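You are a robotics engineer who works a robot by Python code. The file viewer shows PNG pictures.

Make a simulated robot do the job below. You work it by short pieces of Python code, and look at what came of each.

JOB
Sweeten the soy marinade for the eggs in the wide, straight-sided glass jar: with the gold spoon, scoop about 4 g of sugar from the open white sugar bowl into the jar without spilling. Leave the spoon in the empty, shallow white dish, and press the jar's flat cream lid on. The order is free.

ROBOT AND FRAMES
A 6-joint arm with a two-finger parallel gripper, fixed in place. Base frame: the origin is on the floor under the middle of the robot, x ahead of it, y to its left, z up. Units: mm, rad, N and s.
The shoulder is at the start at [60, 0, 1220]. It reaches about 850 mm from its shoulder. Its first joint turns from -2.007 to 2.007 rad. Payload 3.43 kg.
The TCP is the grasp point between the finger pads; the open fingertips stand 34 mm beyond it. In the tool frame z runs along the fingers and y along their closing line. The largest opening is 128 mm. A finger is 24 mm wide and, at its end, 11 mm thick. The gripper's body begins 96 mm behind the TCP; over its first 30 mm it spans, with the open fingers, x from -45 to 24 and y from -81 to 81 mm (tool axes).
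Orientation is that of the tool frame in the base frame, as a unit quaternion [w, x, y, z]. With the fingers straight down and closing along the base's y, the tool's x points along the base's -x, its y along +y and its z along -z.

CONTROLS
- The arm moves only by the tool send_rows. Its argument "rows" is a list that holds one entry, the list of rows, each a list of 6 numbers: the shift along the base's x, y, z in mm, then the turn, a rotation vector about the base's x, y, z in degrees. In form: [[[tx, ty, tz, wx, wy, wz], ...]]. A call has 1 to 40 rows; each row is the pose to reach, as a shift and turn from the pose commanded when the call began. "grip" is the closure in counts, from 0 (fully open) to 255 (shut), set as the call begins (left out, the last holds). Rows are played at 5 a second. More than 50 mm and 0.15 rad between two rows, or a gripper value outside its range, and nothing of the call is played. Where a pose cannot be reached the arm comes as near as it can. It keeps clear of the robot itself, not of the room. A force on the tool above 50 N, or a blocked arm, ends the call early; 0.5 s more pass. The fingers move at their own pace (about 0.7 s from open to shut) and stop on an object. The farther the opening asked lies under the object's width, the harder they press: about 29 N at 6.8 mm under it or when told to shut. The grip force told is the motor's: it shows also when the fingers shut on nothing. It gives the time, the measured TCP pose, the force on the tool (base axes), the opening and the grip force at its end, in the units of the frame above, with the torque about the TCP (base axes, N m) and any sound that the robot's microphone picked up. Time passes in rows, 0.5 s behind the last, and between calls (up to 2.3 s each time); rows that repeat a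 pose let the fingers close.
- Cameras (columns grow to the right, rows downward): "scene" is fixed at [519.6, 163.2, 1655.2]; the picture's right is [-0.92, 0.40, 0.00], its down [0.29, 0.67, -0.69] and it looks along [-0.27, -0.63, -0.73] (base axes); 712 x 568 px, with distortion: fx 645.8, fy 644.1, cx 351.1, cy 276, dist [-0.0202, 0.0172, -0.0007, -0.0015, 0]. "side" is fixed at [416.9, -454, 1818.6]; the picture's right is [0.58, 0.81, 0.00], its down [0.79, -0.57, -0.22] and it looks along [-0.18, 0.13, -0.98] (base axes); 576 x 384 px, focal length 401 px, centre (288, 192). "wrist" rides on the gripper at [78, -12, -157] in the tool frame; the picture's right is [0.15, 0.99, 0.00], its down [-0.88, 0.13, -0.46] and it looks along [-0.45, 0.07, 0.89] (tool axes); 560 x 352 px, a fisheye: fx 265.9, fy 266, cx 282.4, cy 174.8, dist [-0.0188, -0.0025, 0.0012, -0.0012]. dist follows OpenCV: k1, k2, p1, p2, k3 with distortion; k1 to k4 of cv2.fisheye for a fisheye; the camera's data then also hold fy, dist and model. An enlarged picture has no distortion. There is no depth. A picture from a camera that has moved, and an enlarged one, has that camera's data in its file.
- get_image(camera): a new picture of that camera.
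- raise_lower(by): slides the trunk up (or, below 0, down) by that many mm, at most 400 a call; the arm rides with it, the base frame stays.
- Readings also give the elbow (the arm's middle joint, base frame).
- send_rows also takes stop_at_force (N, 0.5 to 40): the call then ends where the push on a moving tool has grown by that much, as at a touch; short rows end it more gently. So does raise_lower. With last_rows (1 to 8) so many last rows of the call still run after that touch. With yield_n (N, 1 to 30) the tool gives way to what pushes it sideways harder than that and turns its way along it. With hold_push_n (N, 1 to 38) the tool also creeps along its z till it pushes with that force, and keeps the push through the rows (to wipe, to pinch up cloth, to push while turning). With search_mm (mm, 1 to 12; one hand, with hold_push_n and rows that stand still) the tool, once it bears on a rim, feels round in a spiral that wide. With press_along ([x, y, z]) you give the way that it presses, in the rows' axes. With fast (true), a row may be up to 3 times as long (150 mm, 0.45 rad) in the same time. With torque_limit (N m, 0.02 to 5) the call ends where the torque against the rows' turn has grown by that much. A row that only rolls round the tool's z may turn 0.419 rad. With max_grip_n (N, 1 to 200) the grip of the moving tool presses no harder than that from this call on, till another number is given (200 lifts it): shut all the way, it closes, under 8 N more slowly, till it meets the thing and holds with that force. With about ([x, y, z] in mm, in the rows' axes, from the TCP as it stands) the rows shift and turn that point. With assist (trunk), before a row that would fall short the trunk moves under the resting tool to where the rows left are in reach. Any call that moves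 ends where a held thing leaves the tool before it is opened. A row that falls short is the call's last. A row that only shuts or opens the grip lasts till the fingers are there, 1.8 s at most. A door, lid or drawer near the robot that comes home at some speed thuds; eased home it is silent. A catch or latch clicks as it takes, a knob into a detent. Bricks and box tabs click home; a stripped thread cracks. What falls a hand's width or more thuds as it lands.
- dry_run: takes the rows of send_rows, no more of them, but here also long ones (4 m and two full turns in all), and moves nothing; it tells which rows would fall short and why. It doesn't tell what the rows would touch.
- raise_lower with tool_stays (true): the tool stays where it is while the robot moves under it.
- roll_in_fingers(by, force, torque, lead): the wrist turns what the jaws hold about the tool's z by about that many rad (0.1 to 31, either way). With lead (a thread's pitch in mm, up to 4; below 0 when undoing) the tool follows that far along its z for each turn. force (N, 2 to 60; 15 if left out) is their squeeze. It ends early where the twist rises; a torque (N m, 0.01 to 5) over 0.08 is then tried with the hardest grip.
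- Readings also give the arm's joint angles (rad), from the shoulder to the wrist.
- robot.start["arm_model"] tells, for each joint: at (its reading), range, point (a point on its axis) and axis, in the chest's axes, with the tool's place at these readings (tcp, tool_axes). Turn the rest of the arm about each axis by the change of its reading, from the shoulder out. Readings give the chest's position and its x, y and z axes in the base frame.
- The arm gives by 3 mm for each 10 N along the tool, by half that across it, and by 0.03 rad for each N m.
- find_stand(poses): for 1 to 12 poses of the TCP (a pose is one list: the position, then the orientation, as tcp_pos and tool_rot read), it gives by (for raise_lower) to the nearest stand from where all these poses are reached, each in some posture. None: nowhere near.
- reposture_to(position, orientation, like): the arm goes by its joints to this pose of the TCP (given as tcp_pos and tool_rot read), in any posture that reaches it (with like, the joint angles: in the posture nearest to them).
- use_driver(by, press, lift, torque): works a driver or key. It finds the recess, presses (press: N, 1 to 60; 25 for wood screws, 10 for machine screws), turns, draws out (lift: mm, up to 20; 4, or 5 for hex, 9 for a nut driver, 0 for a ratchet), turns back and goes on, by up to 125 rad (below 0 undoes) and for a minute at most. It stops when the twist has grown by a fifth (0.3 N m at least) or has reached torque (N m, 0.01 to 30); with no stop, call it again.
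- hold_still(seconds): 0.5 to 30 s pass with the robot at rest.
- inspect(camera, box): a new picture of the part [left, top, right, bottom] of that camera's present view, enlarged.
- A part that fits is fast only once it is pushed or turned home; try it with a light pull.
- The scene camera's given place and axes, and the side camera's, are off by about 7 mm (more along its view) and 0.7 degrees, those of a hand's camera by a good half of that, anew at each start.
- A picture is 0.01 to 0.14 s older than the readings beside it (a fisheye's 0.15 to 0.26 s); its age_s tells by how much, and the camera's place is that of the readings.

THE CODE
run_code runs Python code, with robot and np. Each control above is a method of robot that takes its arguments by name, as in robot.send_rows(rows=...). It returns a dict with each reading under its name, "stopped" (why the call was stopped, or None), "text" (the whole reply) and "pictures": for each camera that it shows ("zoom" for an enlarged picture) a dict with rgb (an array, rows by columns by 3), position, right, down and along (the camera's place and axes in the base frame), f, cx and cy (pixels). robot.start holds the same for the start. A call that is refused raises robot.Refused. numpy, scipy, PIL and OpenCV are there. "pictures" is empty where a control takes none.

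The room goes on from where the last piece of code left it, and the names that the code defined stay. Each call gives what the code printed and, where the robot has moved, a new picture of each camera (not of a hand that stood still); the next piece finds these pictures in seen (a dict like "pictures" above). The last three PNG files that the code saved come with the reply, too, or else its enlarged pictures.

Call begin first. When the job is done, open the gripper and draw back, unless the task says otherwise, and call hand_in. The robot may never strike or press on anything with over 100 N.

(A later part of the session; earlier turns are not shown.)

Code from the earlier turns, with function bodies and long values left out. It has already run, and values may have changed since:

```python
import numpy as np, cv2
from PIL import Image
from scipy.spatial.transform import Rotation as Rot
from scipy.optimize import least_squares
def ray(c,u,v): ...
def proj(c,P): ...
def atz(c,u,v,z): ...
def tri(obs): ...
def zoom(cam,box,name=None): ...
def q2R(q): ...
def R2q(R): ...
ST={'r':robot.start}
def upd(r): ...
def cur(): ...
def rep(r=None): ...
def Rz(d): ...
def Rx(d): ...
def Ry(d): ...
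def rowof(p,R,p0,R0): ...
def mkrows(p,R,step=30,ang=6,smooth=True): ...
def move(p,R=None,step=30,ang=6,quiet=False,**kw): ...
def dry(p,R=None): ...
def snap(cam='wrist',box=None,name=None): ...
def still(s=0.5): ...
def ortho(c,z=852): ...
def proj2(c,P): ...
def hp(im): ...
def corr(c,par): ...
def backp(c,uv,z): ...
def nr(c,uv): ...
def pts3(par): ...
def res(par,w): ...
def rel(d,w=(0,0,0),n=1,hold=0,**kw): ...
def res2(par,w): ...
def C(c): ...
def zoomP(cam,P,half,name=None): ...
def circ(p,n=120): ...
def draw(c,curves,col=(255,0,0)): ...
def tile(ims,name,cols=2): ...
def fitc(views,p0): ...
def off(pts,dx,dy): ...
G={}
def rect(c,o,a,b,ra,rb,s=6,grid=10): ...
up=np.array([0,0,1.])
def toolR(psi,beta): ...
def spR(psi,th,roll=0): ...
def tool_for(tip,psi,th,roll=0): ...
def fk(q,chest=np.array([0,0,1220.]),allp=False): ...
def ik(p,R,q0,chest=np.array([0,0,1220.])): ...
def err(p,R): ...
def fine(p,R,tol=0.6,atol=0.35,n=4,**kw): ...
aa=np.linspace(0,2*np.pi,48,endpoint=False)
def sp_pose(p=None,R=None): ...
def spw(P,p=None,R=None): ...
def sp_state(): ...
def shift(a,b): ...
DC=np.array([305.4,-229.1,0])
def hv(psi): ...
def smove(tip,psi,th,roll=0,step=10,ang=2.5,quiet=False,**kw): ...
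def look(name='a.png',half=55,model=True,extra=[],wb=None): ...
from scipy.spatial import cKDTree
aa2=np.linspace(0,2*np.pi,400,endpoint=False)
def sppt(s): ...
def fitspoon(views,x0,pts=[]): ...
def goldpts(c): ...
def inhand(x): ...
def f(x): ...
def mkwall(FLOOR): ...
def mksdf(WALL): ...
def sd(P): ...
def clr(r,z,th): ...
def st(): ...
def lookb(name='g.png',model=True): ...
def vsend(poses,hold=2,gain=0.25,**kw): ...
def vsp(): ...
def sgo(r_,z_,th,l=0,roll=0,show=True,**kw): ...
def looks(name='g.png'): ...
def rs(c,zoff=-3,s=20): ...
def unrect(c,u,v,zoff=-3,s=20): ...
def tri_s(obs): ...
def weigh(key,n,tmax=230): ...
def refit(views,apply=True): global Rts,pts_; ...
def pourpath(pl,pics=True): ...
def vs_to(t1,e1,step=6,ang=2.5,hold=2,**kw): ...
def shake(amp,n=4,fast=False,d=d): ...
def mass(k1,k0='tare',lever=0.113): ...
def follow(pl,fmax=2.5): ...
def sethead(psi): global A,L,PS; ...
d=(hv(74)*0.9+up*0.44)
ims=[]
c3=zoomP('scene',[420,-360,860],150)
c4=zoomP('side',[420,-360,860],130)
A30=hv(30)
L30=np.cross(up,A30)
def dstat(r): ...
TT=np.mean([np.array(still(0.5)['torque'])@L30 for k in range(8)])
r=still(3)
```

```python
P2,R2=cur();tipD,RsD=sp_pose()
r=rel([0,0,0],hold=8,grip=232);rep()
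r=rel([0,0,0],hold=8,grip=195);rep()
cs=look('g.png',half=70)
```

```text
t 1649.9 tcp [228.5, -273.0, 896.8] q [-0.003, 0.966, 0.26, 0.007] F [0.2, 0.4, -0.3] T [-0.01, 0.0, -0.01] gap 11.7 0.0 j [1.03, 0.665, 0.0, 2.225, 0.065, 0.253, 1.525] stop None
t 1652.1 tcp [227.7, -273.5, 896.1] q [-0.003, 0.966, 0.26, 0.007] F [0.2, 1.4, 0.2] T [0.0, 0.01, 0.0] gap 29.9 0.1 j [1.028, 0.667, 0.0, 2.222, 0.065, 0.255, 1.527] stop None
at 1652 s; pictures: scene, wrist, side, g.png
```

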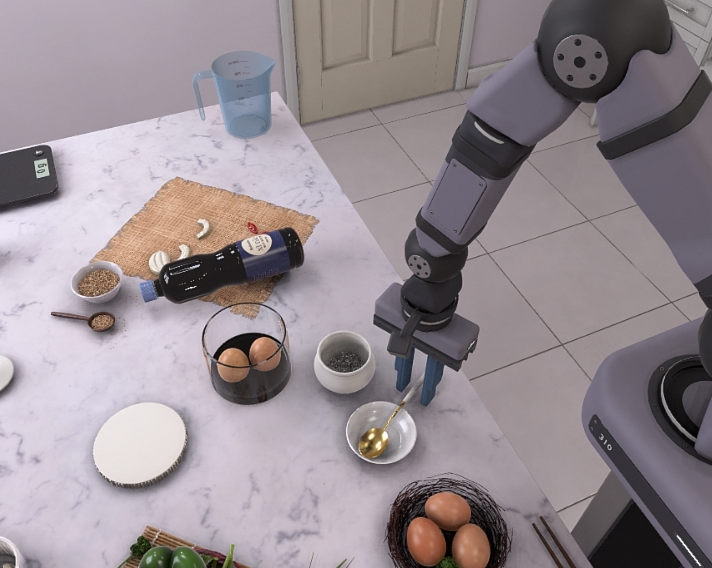

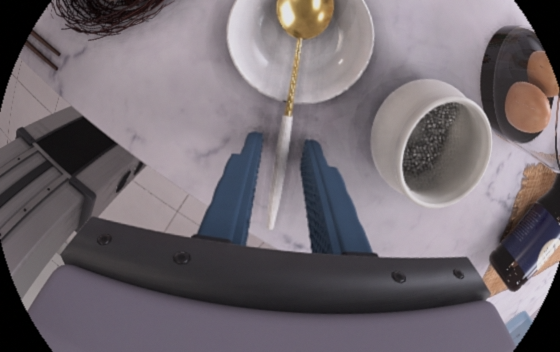

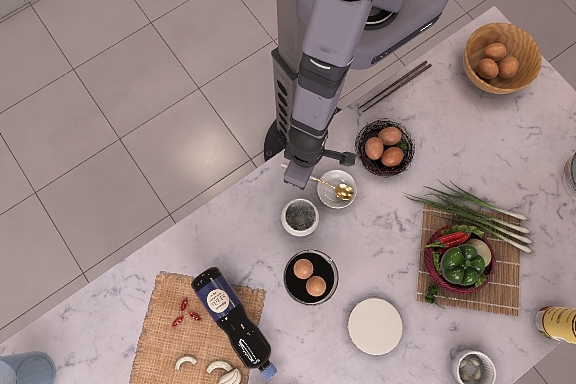

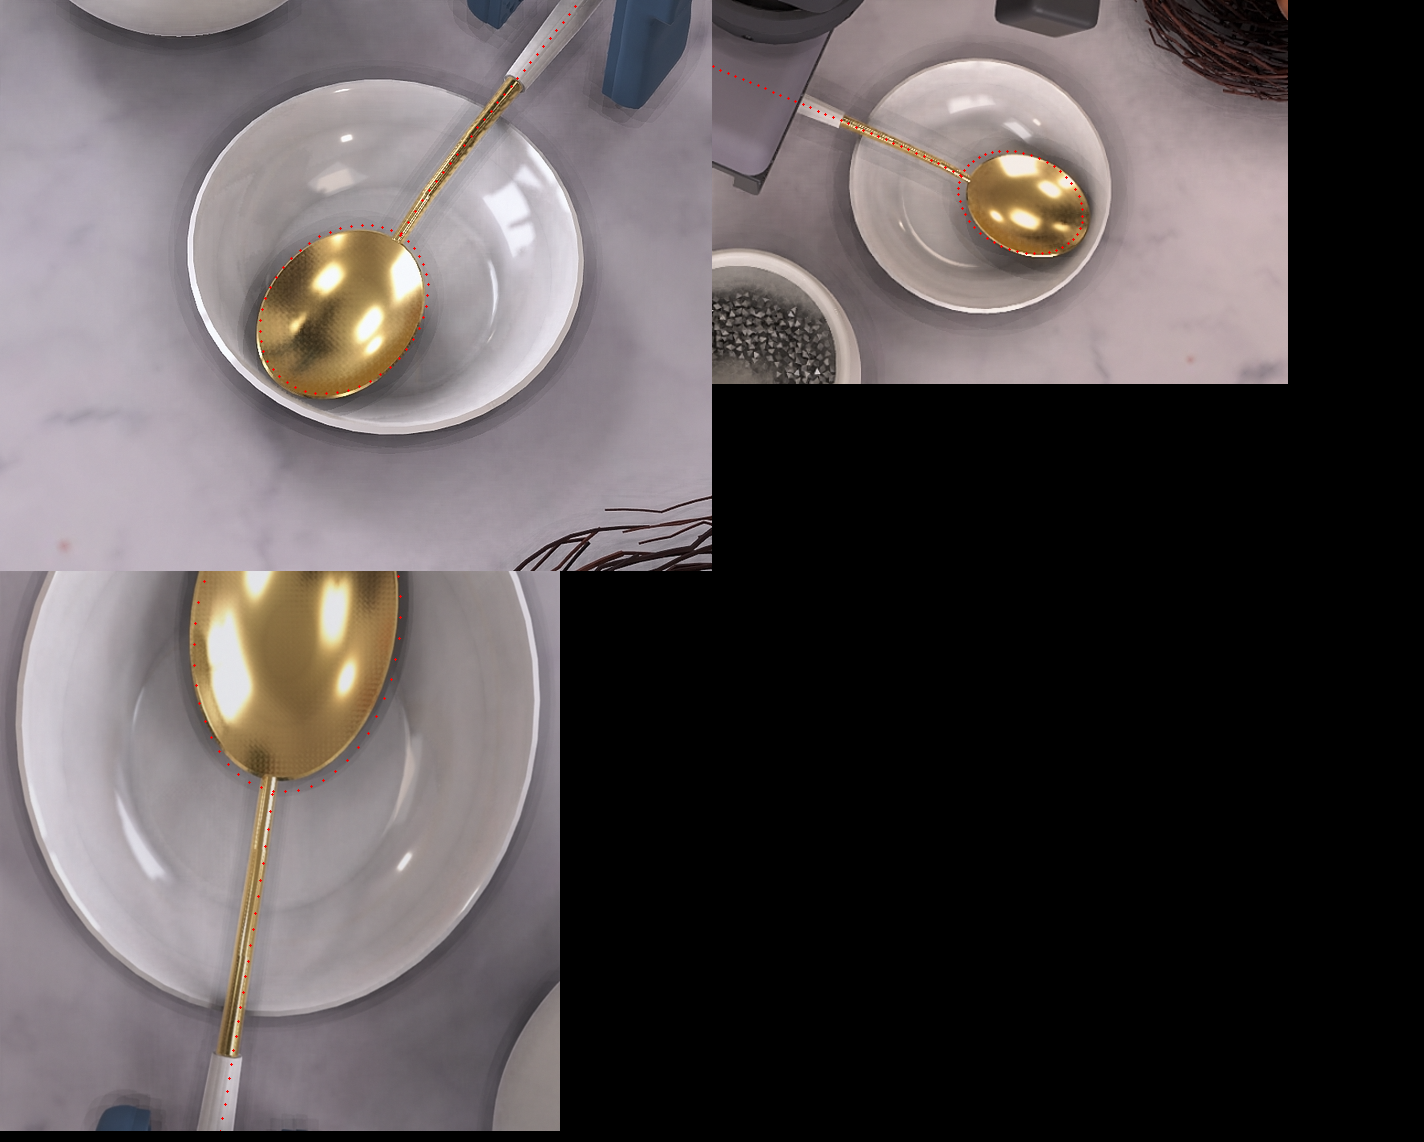

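```python
r=rel([0,0,60],n=6);r=rel([0,0,70],n=3)
LC=np.array([610.2,-350.3,0]);psiL=np.degrees(np.arctan2(LC[1],LC[0]-60));aL=hv(psiL);print(psiL)
BETA=16
RL=toolR(psiL+180,-BETA)
for dz in (0,40,90):
    p=LC+[0,0,854.5+dz]-34*RL[:,2];q,e=ik(p,RL,[0.57,1.2,0,0.7,0,1.4,-0.0]);print(p,q,e)
p_pre=LC+[0,0,854.5]-34*RL[:,2]
move([400,-280,1040],toolR(110,-5),grip=0)
dry(p_pre-RL[:,2]*70,RL)
move(p_pre-RL[:,2]*70,RL,step=20);still(0.8);rep()
cl=zoomP('wrist',LC+[0,0,862],80)
Image.fromarray(draw(cl,[circ(G['lid'][0],60)])).save('g.png')
```

```text
-32.48399310681965
[ 602.29 -345.27  887.18] [ 0.57  1.33  0.    0.79  0.    0.74 -0.  ] 4.547473508864641e-13
[ 602.29 -345.27  927.18] [ 0.57  1.23  0.    0.84  0.    0.78 -0.  ] 1.1368683772161603e-13
[ 602.29 -345.27  977.18] [ 0.57  1.13  0.    0.87  0.    0.86 -0.  ] 1.7053025658242404e-13
t 1658.0 tcp [401.1, -280.7, 1039.4] q [0.033, 0.572, 0.819, -0.026] F [-0.7, -0.4, 0.9] T [0.0, -0.01, -0.04] gap 128.0 0.0 j [0.66, 0.504, 0.0, 1.787, -0.07, 0.784, 0.607] stop None
every row is in reach
t 1660.9 tcp [589.8, -335.2, 960.7] q [0.139, 0.272, 0.951, -0.048] F [4.7, 1.1, 9.3] T [-0.57, 0.23, 0.23] gap 127.3 0.1 j [0.559, 1.082, 0.0, 1.038, -0.024, 0.73, 0.016] stop None
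t 1661.8 tcp [591.2, -335.6, 961.7] q [0.14, 0.272, 0.951, -0.047] F [4.4, 0.5, 9.6] T [-0.58, 0.23, 0.22] gap 127.3 0.0 j [0.56, 1.08, 0.0, 1.04, -0.019, 0.726, 0.01] stop None
at 1662 s; pictures: scene, wrist, side, g.png
```

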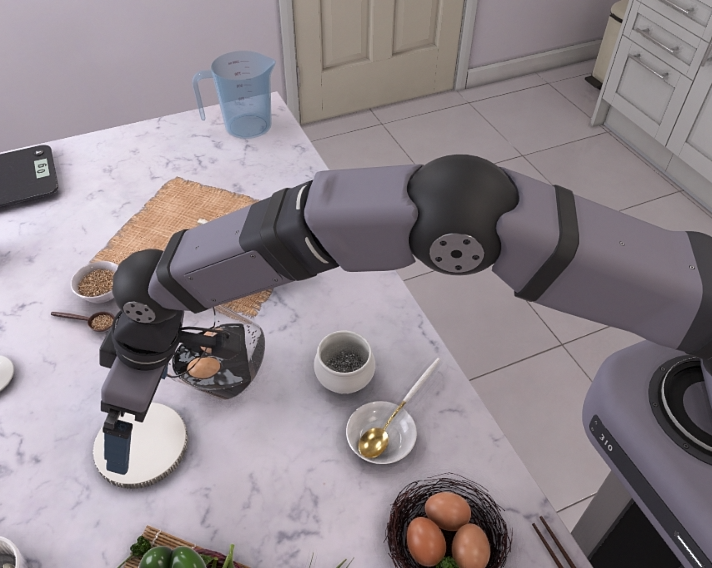

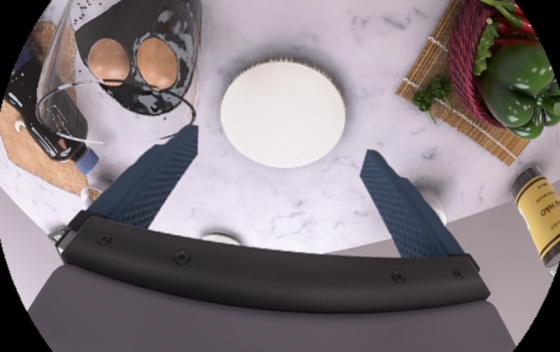

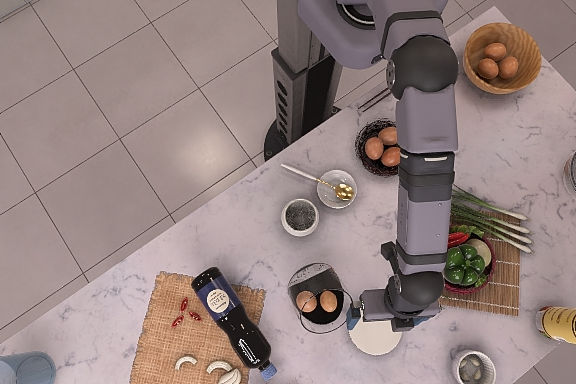

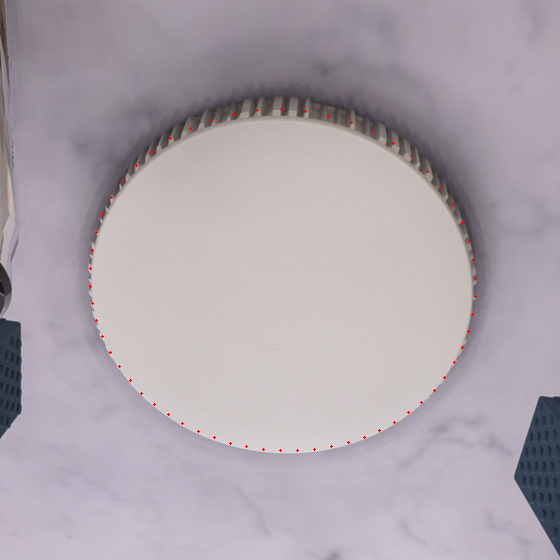

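```python
print(ST['r']['text'])
j1=zoomP('scene',[475,-405,900],115);j2=zoomP('side',[475,-405,900],100);j3=C(snap('wrist',[20,0,230,180]));j4=C(snap('wrist',[140,70,230,160]))
tile([j1['rgb'],j2['rgb'],j3['rgb'],j4['rgb']],'g.png')
p,R=cur()
for x in (-12,12):
    for y in (-64,-75): print(x,y,p+R@[x,y,34])
```

```text
time: 1661.8
tcp_pos: [591.2, -335.6, 961.7]
tool_rot: [0.14, 0.272, 0.951, -0.047]
force: [4.4, 0.5, 9.6]
mean force: [3.9, 0.56, 9.01]
torque: [-0.58, 0.23, 0.22]
finger_gap: 127.3
grasp_force: 0.0
joint angles: [0.56, 1.08, 0.0, 1.04, -0.019, 0.726, 0.01]
elbow: [297.6, -147.2, 1327.2]
trunk travel left (down, up): [-900.0, 90.0]
chest position: [0.4, 1.4, 1220.6]
chest axes: [[1.0, 0.0, 0.0003], [0.0, 1.0, -0.0007], [-0.0003, 0.0007, 1.0]]
-12 -64 [ 575.19 -401.53  933.53]
-12 -75 [ 569.36 -410.85  933.68]
12 -64 [ 555.68 -389.43  926.53]
12 -75 [ 549.85 -398.75  926.67]
at 1665 s; pictures: g.png
```

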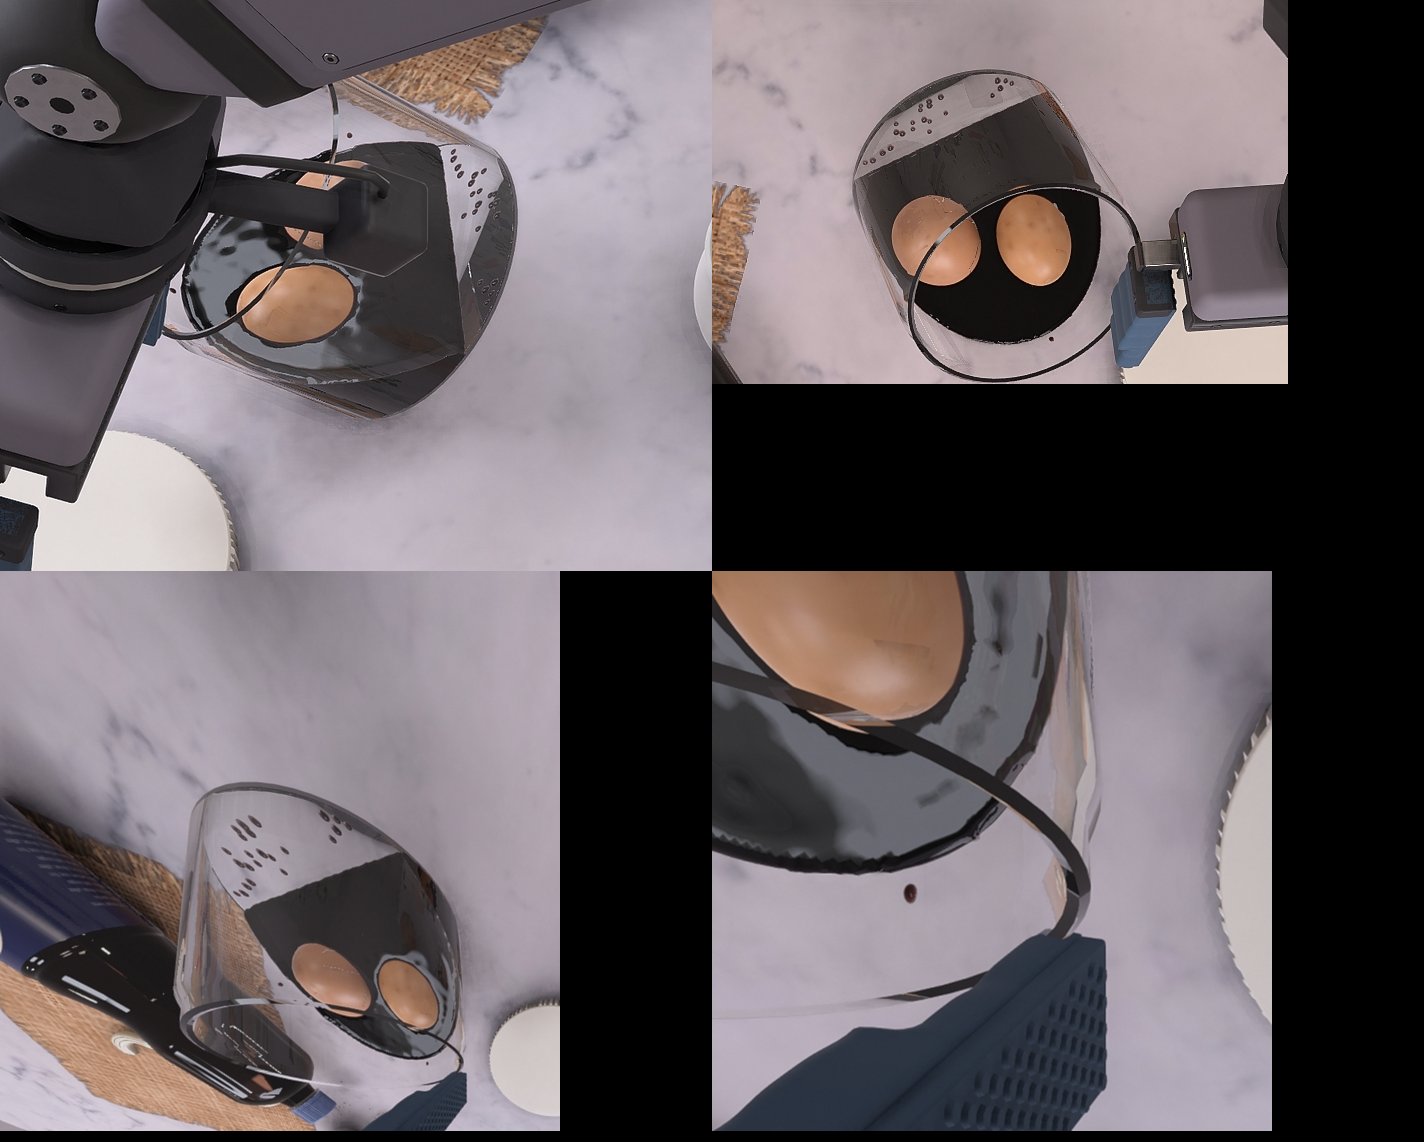

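```python
k1=zoomP('side',[500,-410,930],75);k2=zoomP('scene',[540,-400,925],40);k3=C(snap('wrist',[25,60,215,160]));k4=C(snap('wrist',[175,105,215,145]))
tile([cv2.resize(k1['rgb'],None,fx=1.5,fy=1.5,interpolation=cv2.INTER_CUBIC),k2['rgb'],k3['rgb'],k4['rgb']],'g.png')
# rim points
rimobs=[(j2,[(u-712,v) for u,v in [(910,318),(940,234),(1060,186),(1100,191),(1139,240),(990,380),(940,368),(1060,367),(1100,345),(1000,196)]]),
(j1,[(331,88),(335,130),(322,190),(300,245),(268,290),(235,320),(190,336),(168,331)]),
(j4,[(u-712,v-571) for u,v in [(712,680),(800,697),(900,738),(1000,795),(1060,850),(1081,895),(1065,925),(900,1001),(970,988)]])]
def jarframe(x):
    Rj=Rot.from_rotvec([x[3],x[4],0]).as_matrix();return np.array(x[:3]),Rj
def f(x):
    c0,Rj=jarframe(x);P=c0+np.stack([57*np.cos(aa2),57*np.sin(aa2),0*aa2],1)@Rj.T;out=[]
    for c,g in rimobs:
        g=np.array(g,float);uv=proj2(c,P);sc=np.mean((P-c['position'])@c['along'])/c['f']
        i=cKDTree(uv).query(g)[1];tt=uv[(i+1)%400]-uv[i-1];tt/=np.linalg.norm(tt,axis=1)[:,None];d=g-uv[i]
        out.append((d[:,0]*tt[:,1]-d[:,1]*tt[:,0])*sc)
    return np.concatenate(out)
s=least_squares(f,[505,-425,960,0.15,0.6],loss='soft_l1',x_scale=[1,1,1,.01,.01]);c0,Rj=jarframe(s.x);nz=Rj[:,2]
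print(s.x,np.abs(s.fun).max(),'tilt',np.degrees(np.arccos(nz[2])),'dir',np.degrees(np.arctan2(nz[1],nz[0])))
ring=np.stack([57.5*np.cos(aa),57.5*np.sin(aa),0*aa],1)
top=c0+ring@Rj.T;bot=top-nz*94;print('lowest base point',bot[bot[:,2].argmin()],'lowest rim',top[top[:,2].argmin()])
p,R=cur();T=(c0+np.stack([57*np.cos(aa2),57*np.sin(aa2),0*aa2],1)@Rj.T-p)@R
m=(abs(T[:,0])<25)&(abs(T[:,1]+70)<25);print(T[m][::4])
tile([draw(c,[top,bot]) for c in (j1,j2,j3,j4)],'h.png')
```

```text
[ 511.25 -423.3   957.69    0.15    0.67] 2.0353996352425443 tilt 39.315096242952926 dir -12.26395775065586
lowest base point [ 495.89 -422.77  848.57] lowest rim [ 554.09 -435.42  921.3 ]
[[ -2.72 -90.25  43.18]
 [ -1.16 -87.22  42.08]
 [  0.49 -84.3   40.82]
 [  2.22 -81.51  39.39]
 [  4.03 -78.86  37.8 ]
 [  5.91 -76.36  36.06]
 [  7.86 -74.02  34.18]
 [  9.86 -71.85  32.16]
 [ 11.91 -69.85  30.  ]
 [ 14.   -68.04  27.73]
 [ 16.12 -66.42  25.34]
 [ 18.26 -65.    22.85]
 [ 20.42 -63.78  20.26]
 [ 22.58 -62.77  17.59]
 [ 24.74 -61.97  14.85]
 [ -3.82 -92.6   43.88]]
at 1668 s; pictures: g.png, h.png
```

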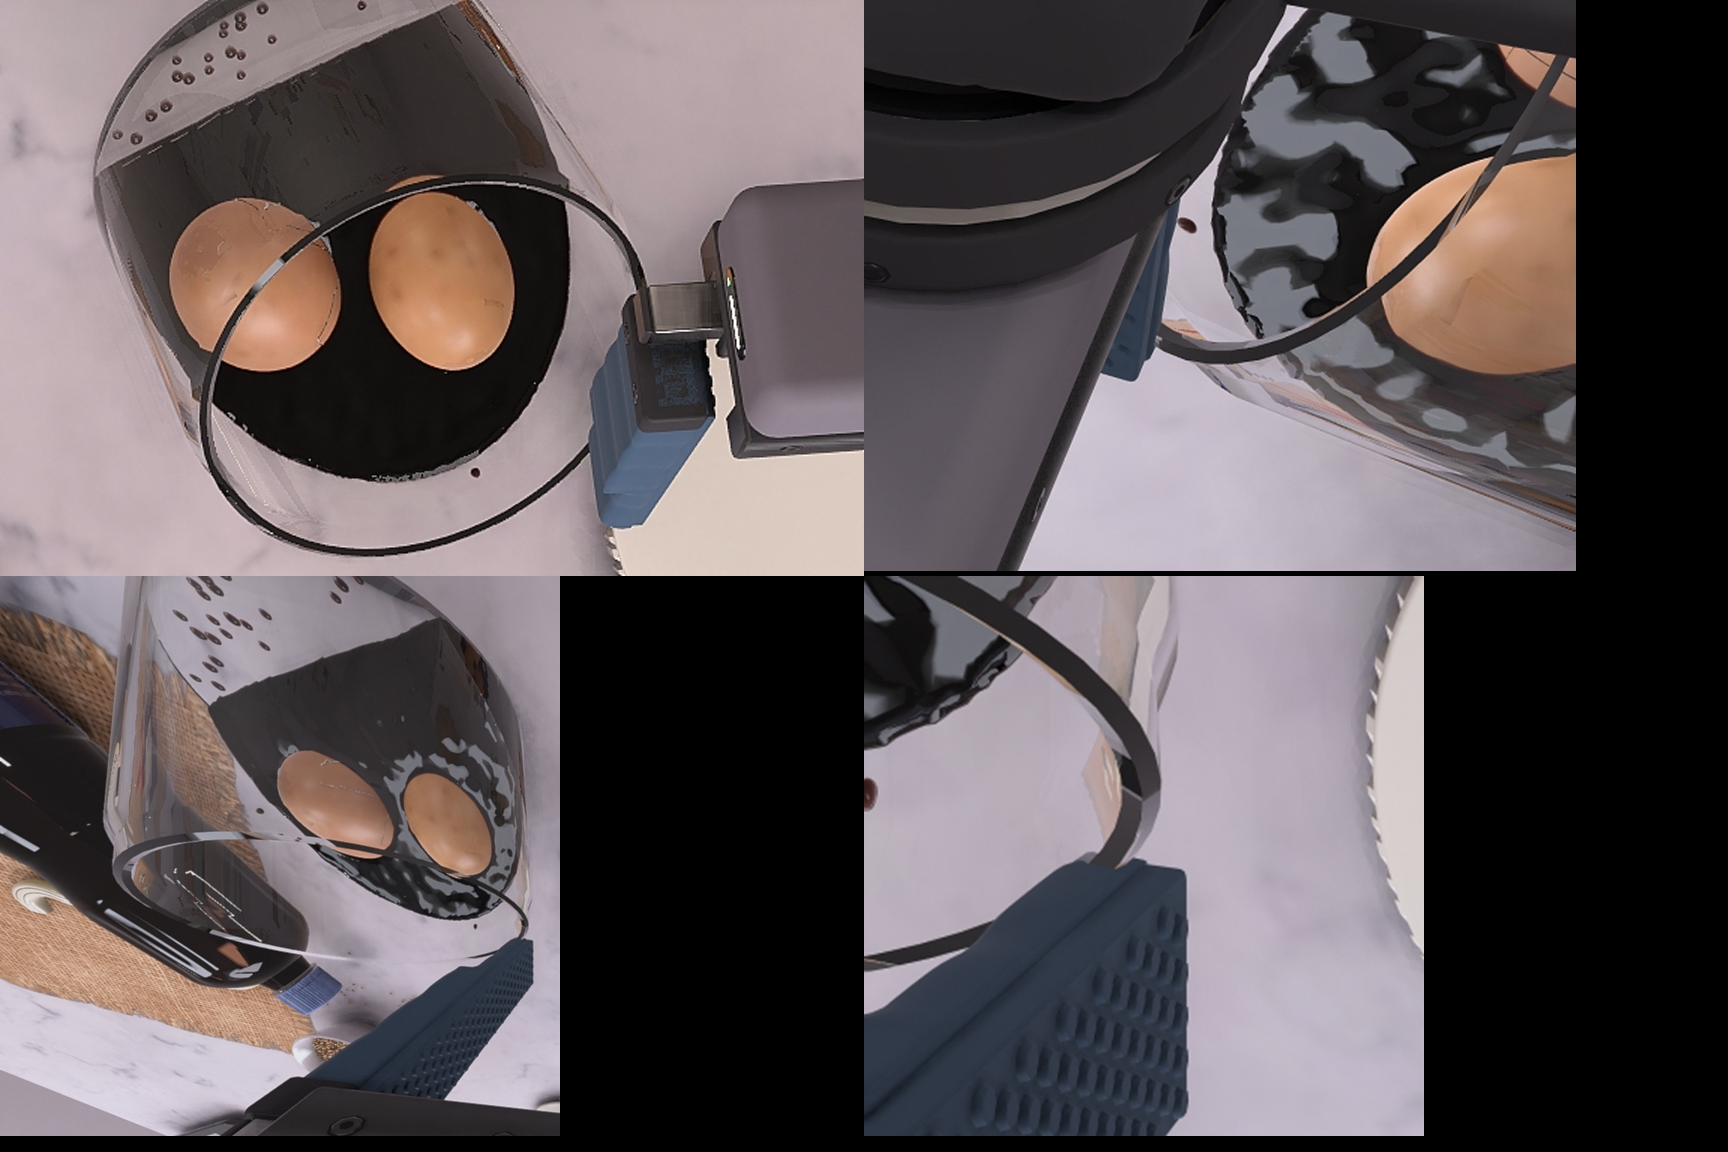

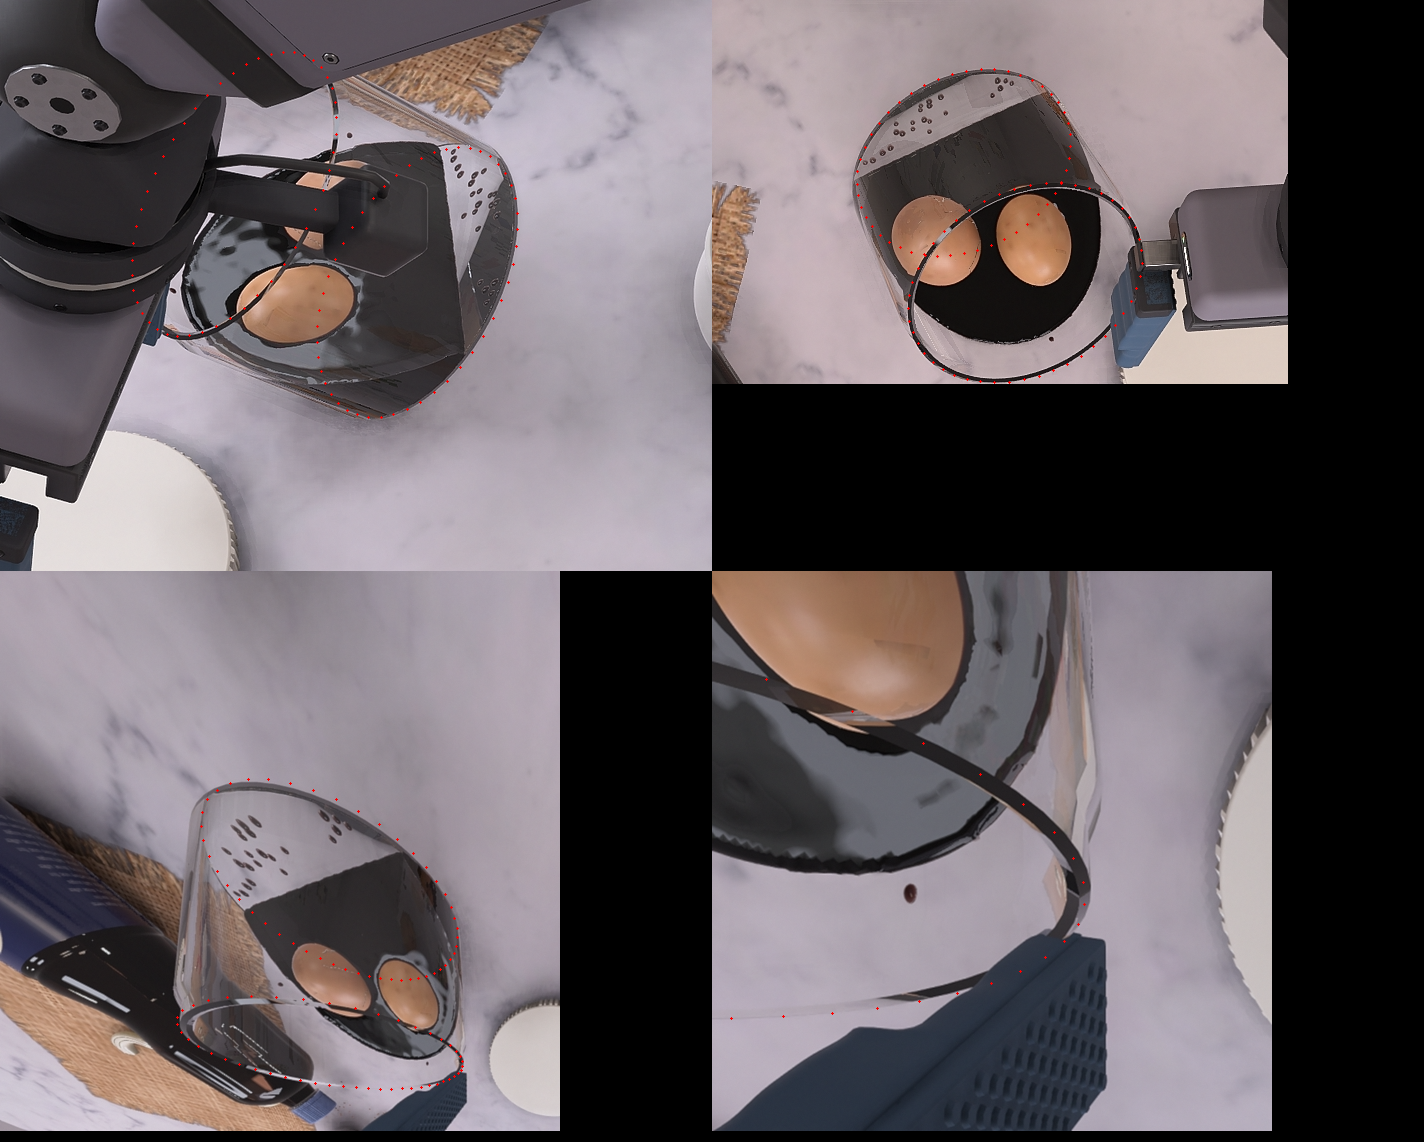

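```python
uh=np.array([0.977,-0.212,0]);vh=np.array([0.212,0.977,0]);P0=np.array([495,-422,850.6]);ct=np.array([10.5,-71,32])
def arcstate(r):
    p,R=cur();c=p+R@ct-P0;al=np.arctan2(c@uh,c[2]);F=np.array(r.get('mean force') or r['force'])
    rad_=np.sin(al)*uh+np.cos(al)*up;tan_=-(np.cos(al)*uh-np.sin(al)*up)
    return al,rad_,tan_,F,c
def ease(al_stop,step=3.0,nmax=30):
    r=ST['r']
    for k in range(nmax):
        al,rad_,tan_,F,c=arcstate(r);Fr=F@rad_
        print('al %.1f rho %.1f v %.1f Fr %.1f Ft %.1f Fv %.1f'%(np.degrees(al),np.hypot(c@uh,c[2]),c@vh,Fr,F@tan_,F@vh),r['stopped'] or '')
        if np.degrees(al)<=al_stop or Fr<3 or r['stopped']: break
        tgt=np.interp(np.degrees(al),[5,33],[15,11])
        r=rel(tan_*step+rad_*np.clip((Fr-tgt)*0.3,-1.2,1.5),n=2,hold=3)
ease(20)
j1=zoomP('scene',[465,-405,900],115);j2=zoomP('side',[465,-405,900],100);j4=C(snap('wrist',[160,90,230,160]))
tile([j1['rgb'],j2['rgb'],j4['rgb']],'g.png',2)
```

```text
al 33.0 rho 93.4 v 37.8 Fr 9.6 Ft 1.8 Fv 1.4 
al 30.8 rho 92.4 v 37.4 Fr 9.1 Ft 1.3 Fv 1.3 
al 28.8 rho 91.7 v 38.3 Fr 10.4 Ft 0.5 Fv 2.1 
al 27.5 rho 92.3 v 38.6 Fr 10.7 Ft 0.8 Fv 2.2 
al 25.1 rho 91.5 v 36.8 Fr 10.3 Ft 0.9 Fv 1.8 
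al 23.1 rho 93.0 v 36.7 Fr 10.1 Ft 1.0 Fv 1.9 
al 20.9 rho 92.3 v 36.8 Fr 12.1 Ft 0.8 Fv 2.2 
al 19.3 rho 91.9 v 37.9 Fr 13.0 Ft 1.0 Fv 2.5
at 1679 s; pictures: scene, wrist, side, g.png
```

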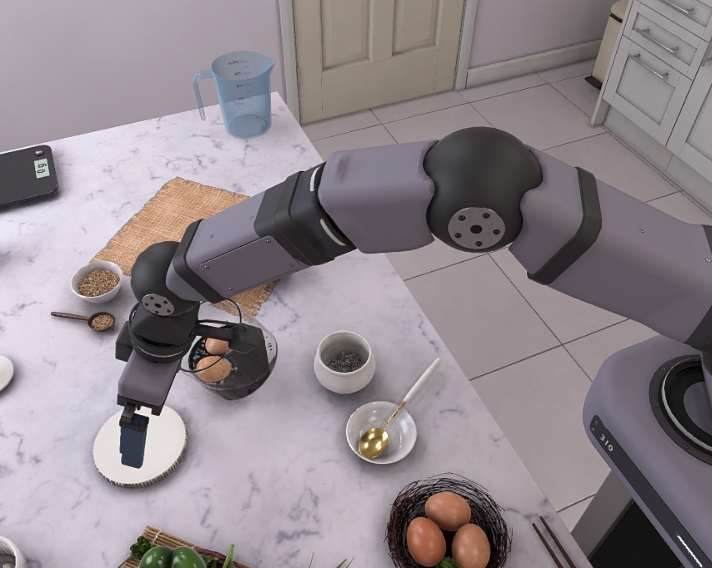

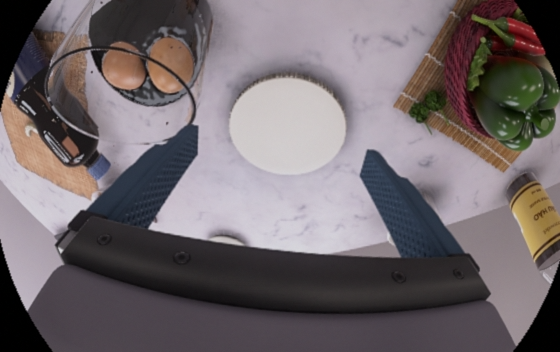

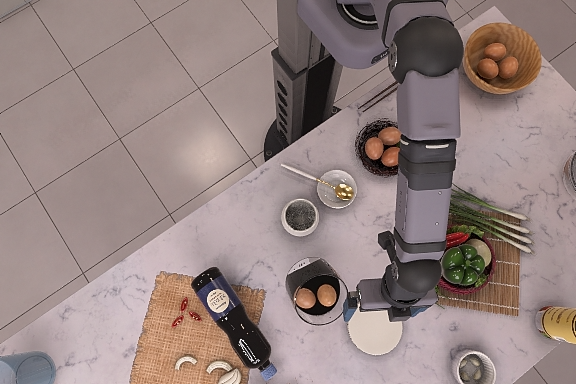

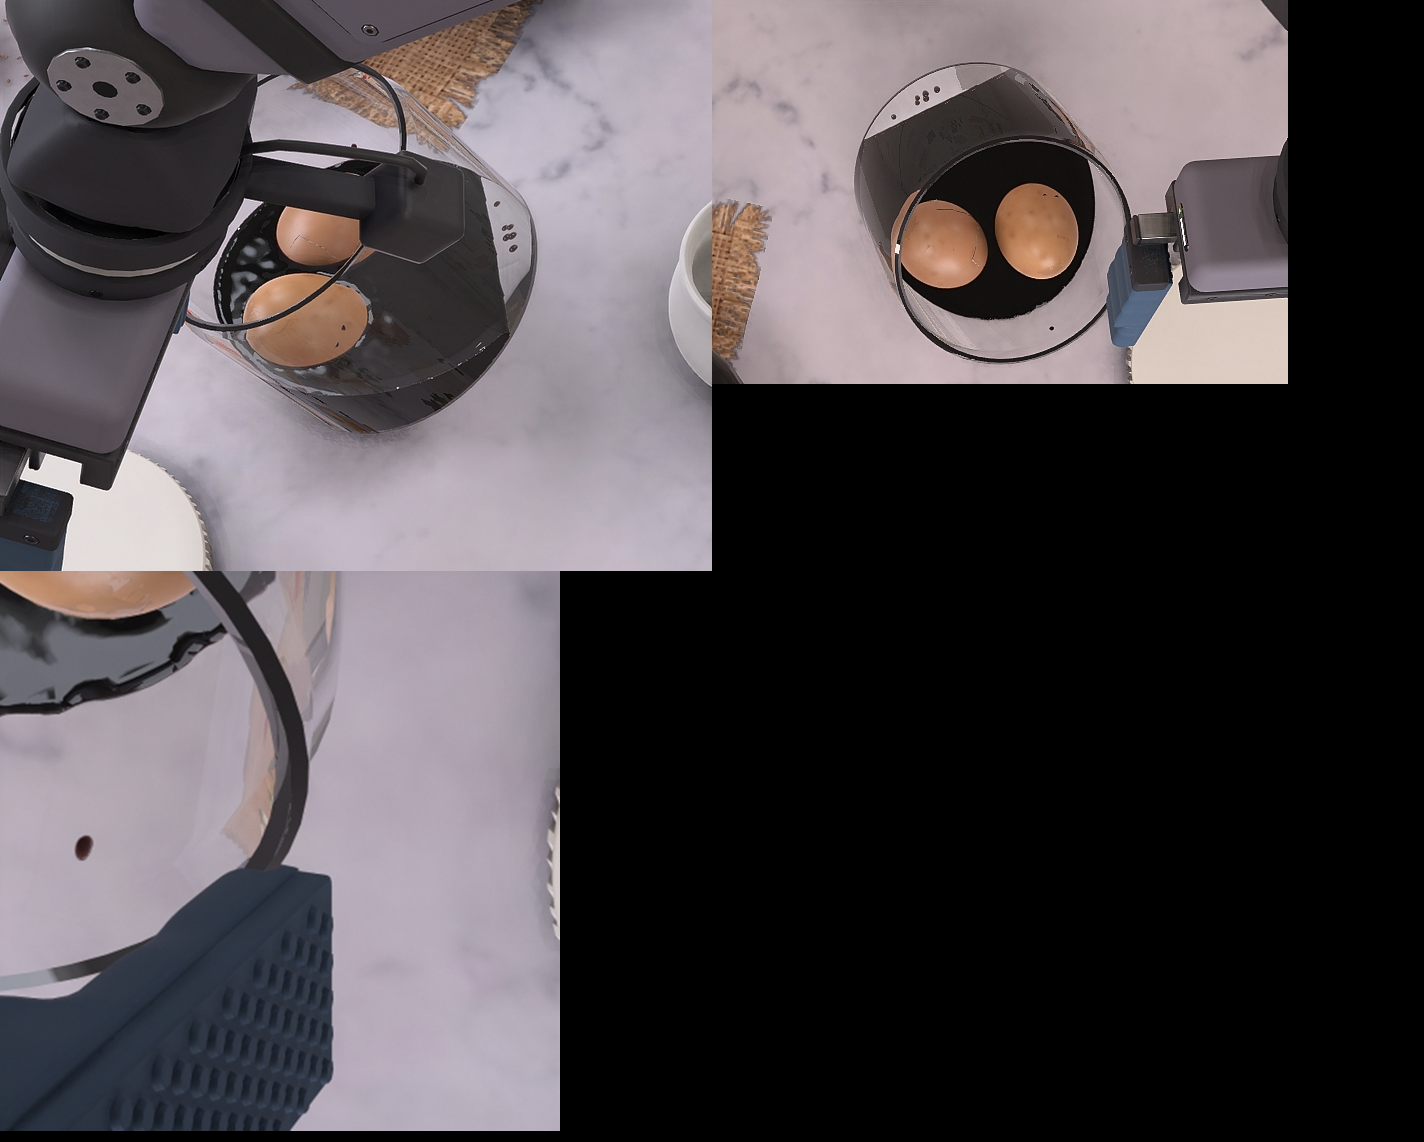

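```python
ease(2)
j1=zoomP('scene',[450,-405,900],110);j2=zoomP('side',[450,-405,900],90);j4=C(snap('wrist',[160,90,230,160]))
tile([j1['rgb'],j2['rgb'],j4['rgb']],'g.png',2)
```

```text
al 19.3 rho 91.9 v 37.9 Fr 13.0 Ft 1.0 Fv 2.5 
al 16.8 rho 92.3 v 38.8 Fr 12.6 Ft 0.9 Fv 2.6 
al 15.0 rho 92.2 v 37.6 Fr 13.0 Ft 1.2 Fv 3.0 
al 11.8 rho 92.6 v 37.3 Fr 13.2 Ft 1.5 Fv 2.4 
al 10.5 rho 91.8 v 38.8 Fr 14.2 Ft 1.3 Fv 3.2 
al 8.4 rho 93.5 v 37.4 Fr 15.2 Ft 1.1 Fv 3.8 
al 6.1 rho 93.4 v 37.9 Fr 14.1 Ft 1.8 Fv 3.1 
al 4.7 rho 93.7 v 37.0 Fr 15.4 Ft 2.0 Fv 3.6 
al 1.4 rho 93.3 v 37.3 Fr 17.4 Ft 1.2 Fv 3.7
at 1692 s; pictures: scene, wrist, side, g.png
```

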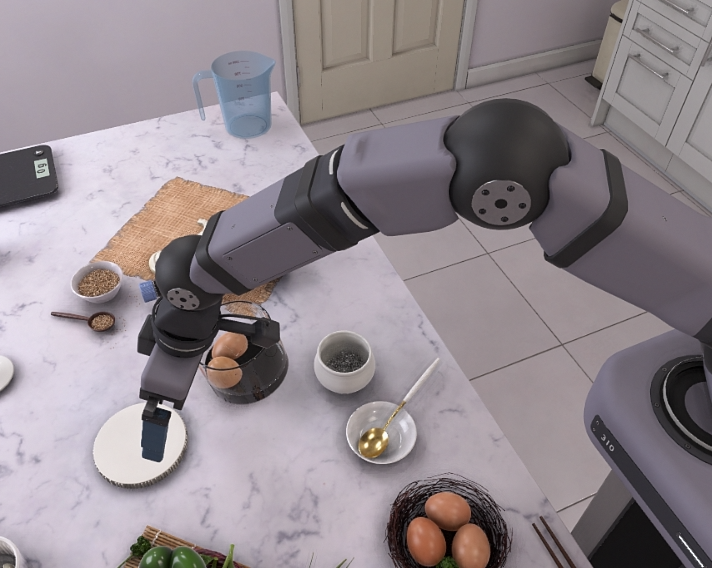

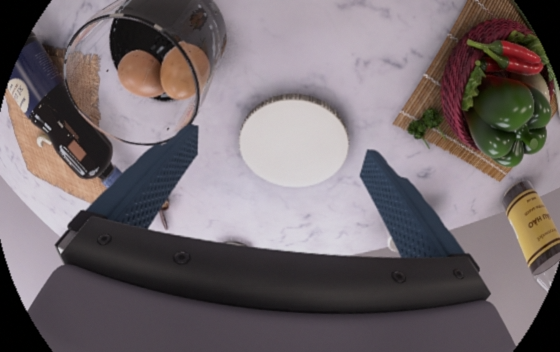

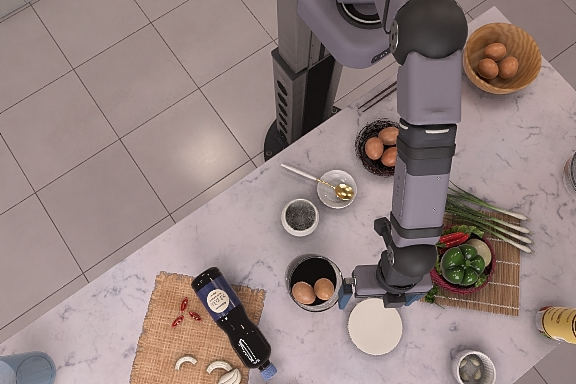

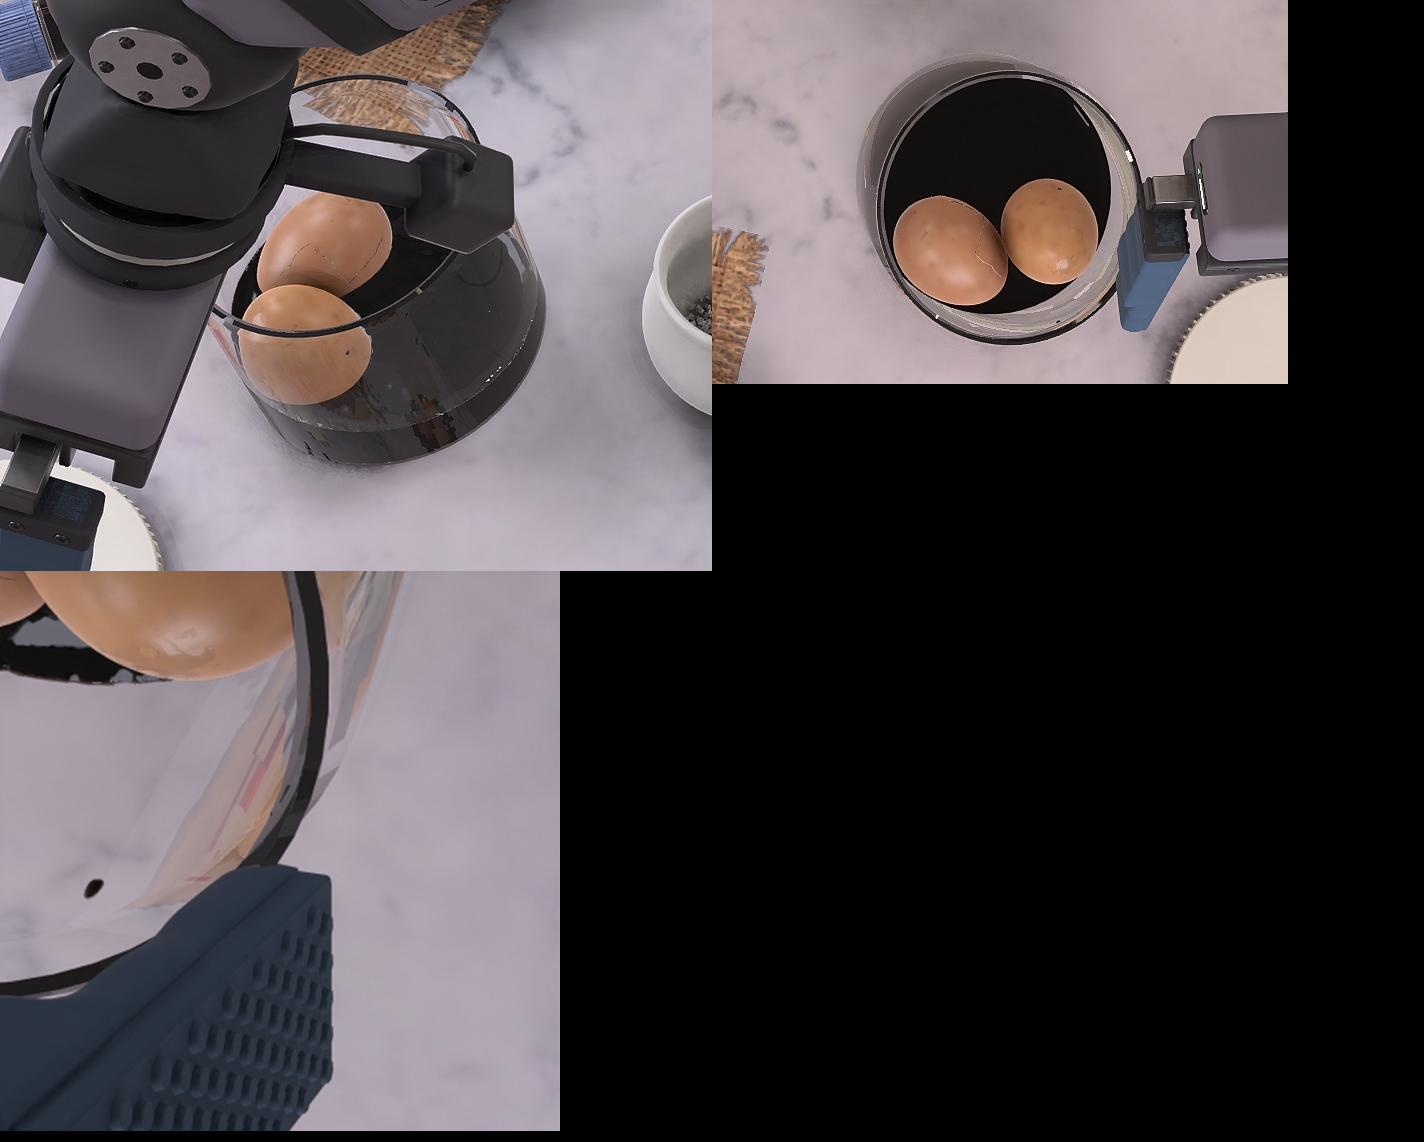

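```python
r=ST['r']
for k in range(12):
    al,rad_,tan_,F,c=arcstate(r);Fr=F@rad_
    print('al %.1f rho %.1f v %.1f Fr %.1f Ft %.1f Fv %.1f'%(np.degrees(al),np.hypot(c@uh,c[2]),c@vh,Fr,F@tan_,F@vh),F,r['stopped'] or '')
    if np.degrees(al)<=-7 or Fr<3 or (F@uh)>0.6 and np.degrees(al)<-3 or r['stopped']: break
    r=rel(tan_*2+rad_*np.clip((Fr-13)*0.25,-1.2,1.2),n=2,hold=4)
j1=zoomP('scene',[450,-405,900],110);j2=zoomP('side',[450,-405,900],90)
tile([draw(c,[circ([438,-409,944.4,58.2],40),circ([438,-409,850.6,58.2],40)]) for c in (j1,j2)],'g.png',2)
```

```text
al 1.4 rho 93.3 v 37.3 Fr 17.4 Ft 1.2 Fv 3.7 [-0.01  3.78 17.46] 
al -0.1 rho 94.9 v 37.6 Fr 14.8 Ft 1.8 Fv 3.6 [-1.02  3.94 14.83] 
al -1.4 rho 95.4 v 37.3 Fr 14.3 Ft 2.0 Fv 3.6 [-1.55  4.06 14.24] 
al -3.4 rho 94.6 v 37.2 Fr 14.6 Ft 2.0 Fv 2.6 [-2.27  3.16 14.44] 
al -4.0 rho 94.8 v 36.7 Fr 14.8 Ft 1.6 Fv 1.1 [-2.29  1.63 14.61] 
al -4.3 rho 94.6 v 36.5 Fr 14.6 Ft 1.9 Fv 0.2 [-2.91  0.84 14.41] 
al -6.4 rho 95.5 v 36.1 Fr 14.3 Ft 1.2 Fv -0.6 [-2.88 -0.03 14.06] 
al -6.2 rho 95.3 v 35.1 Fr 13.8 Ft -1.2 Fv 0.1 [-0.3   0.13 13.8 ] 
al -6.3 rho 95.2 v 35.2 Fr 12.8 Ft -2.4 Fv 0.1 [ 1.02 -0.15 12.96]
at 1706 s; pictures: scene, wrist, side, g.png
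```

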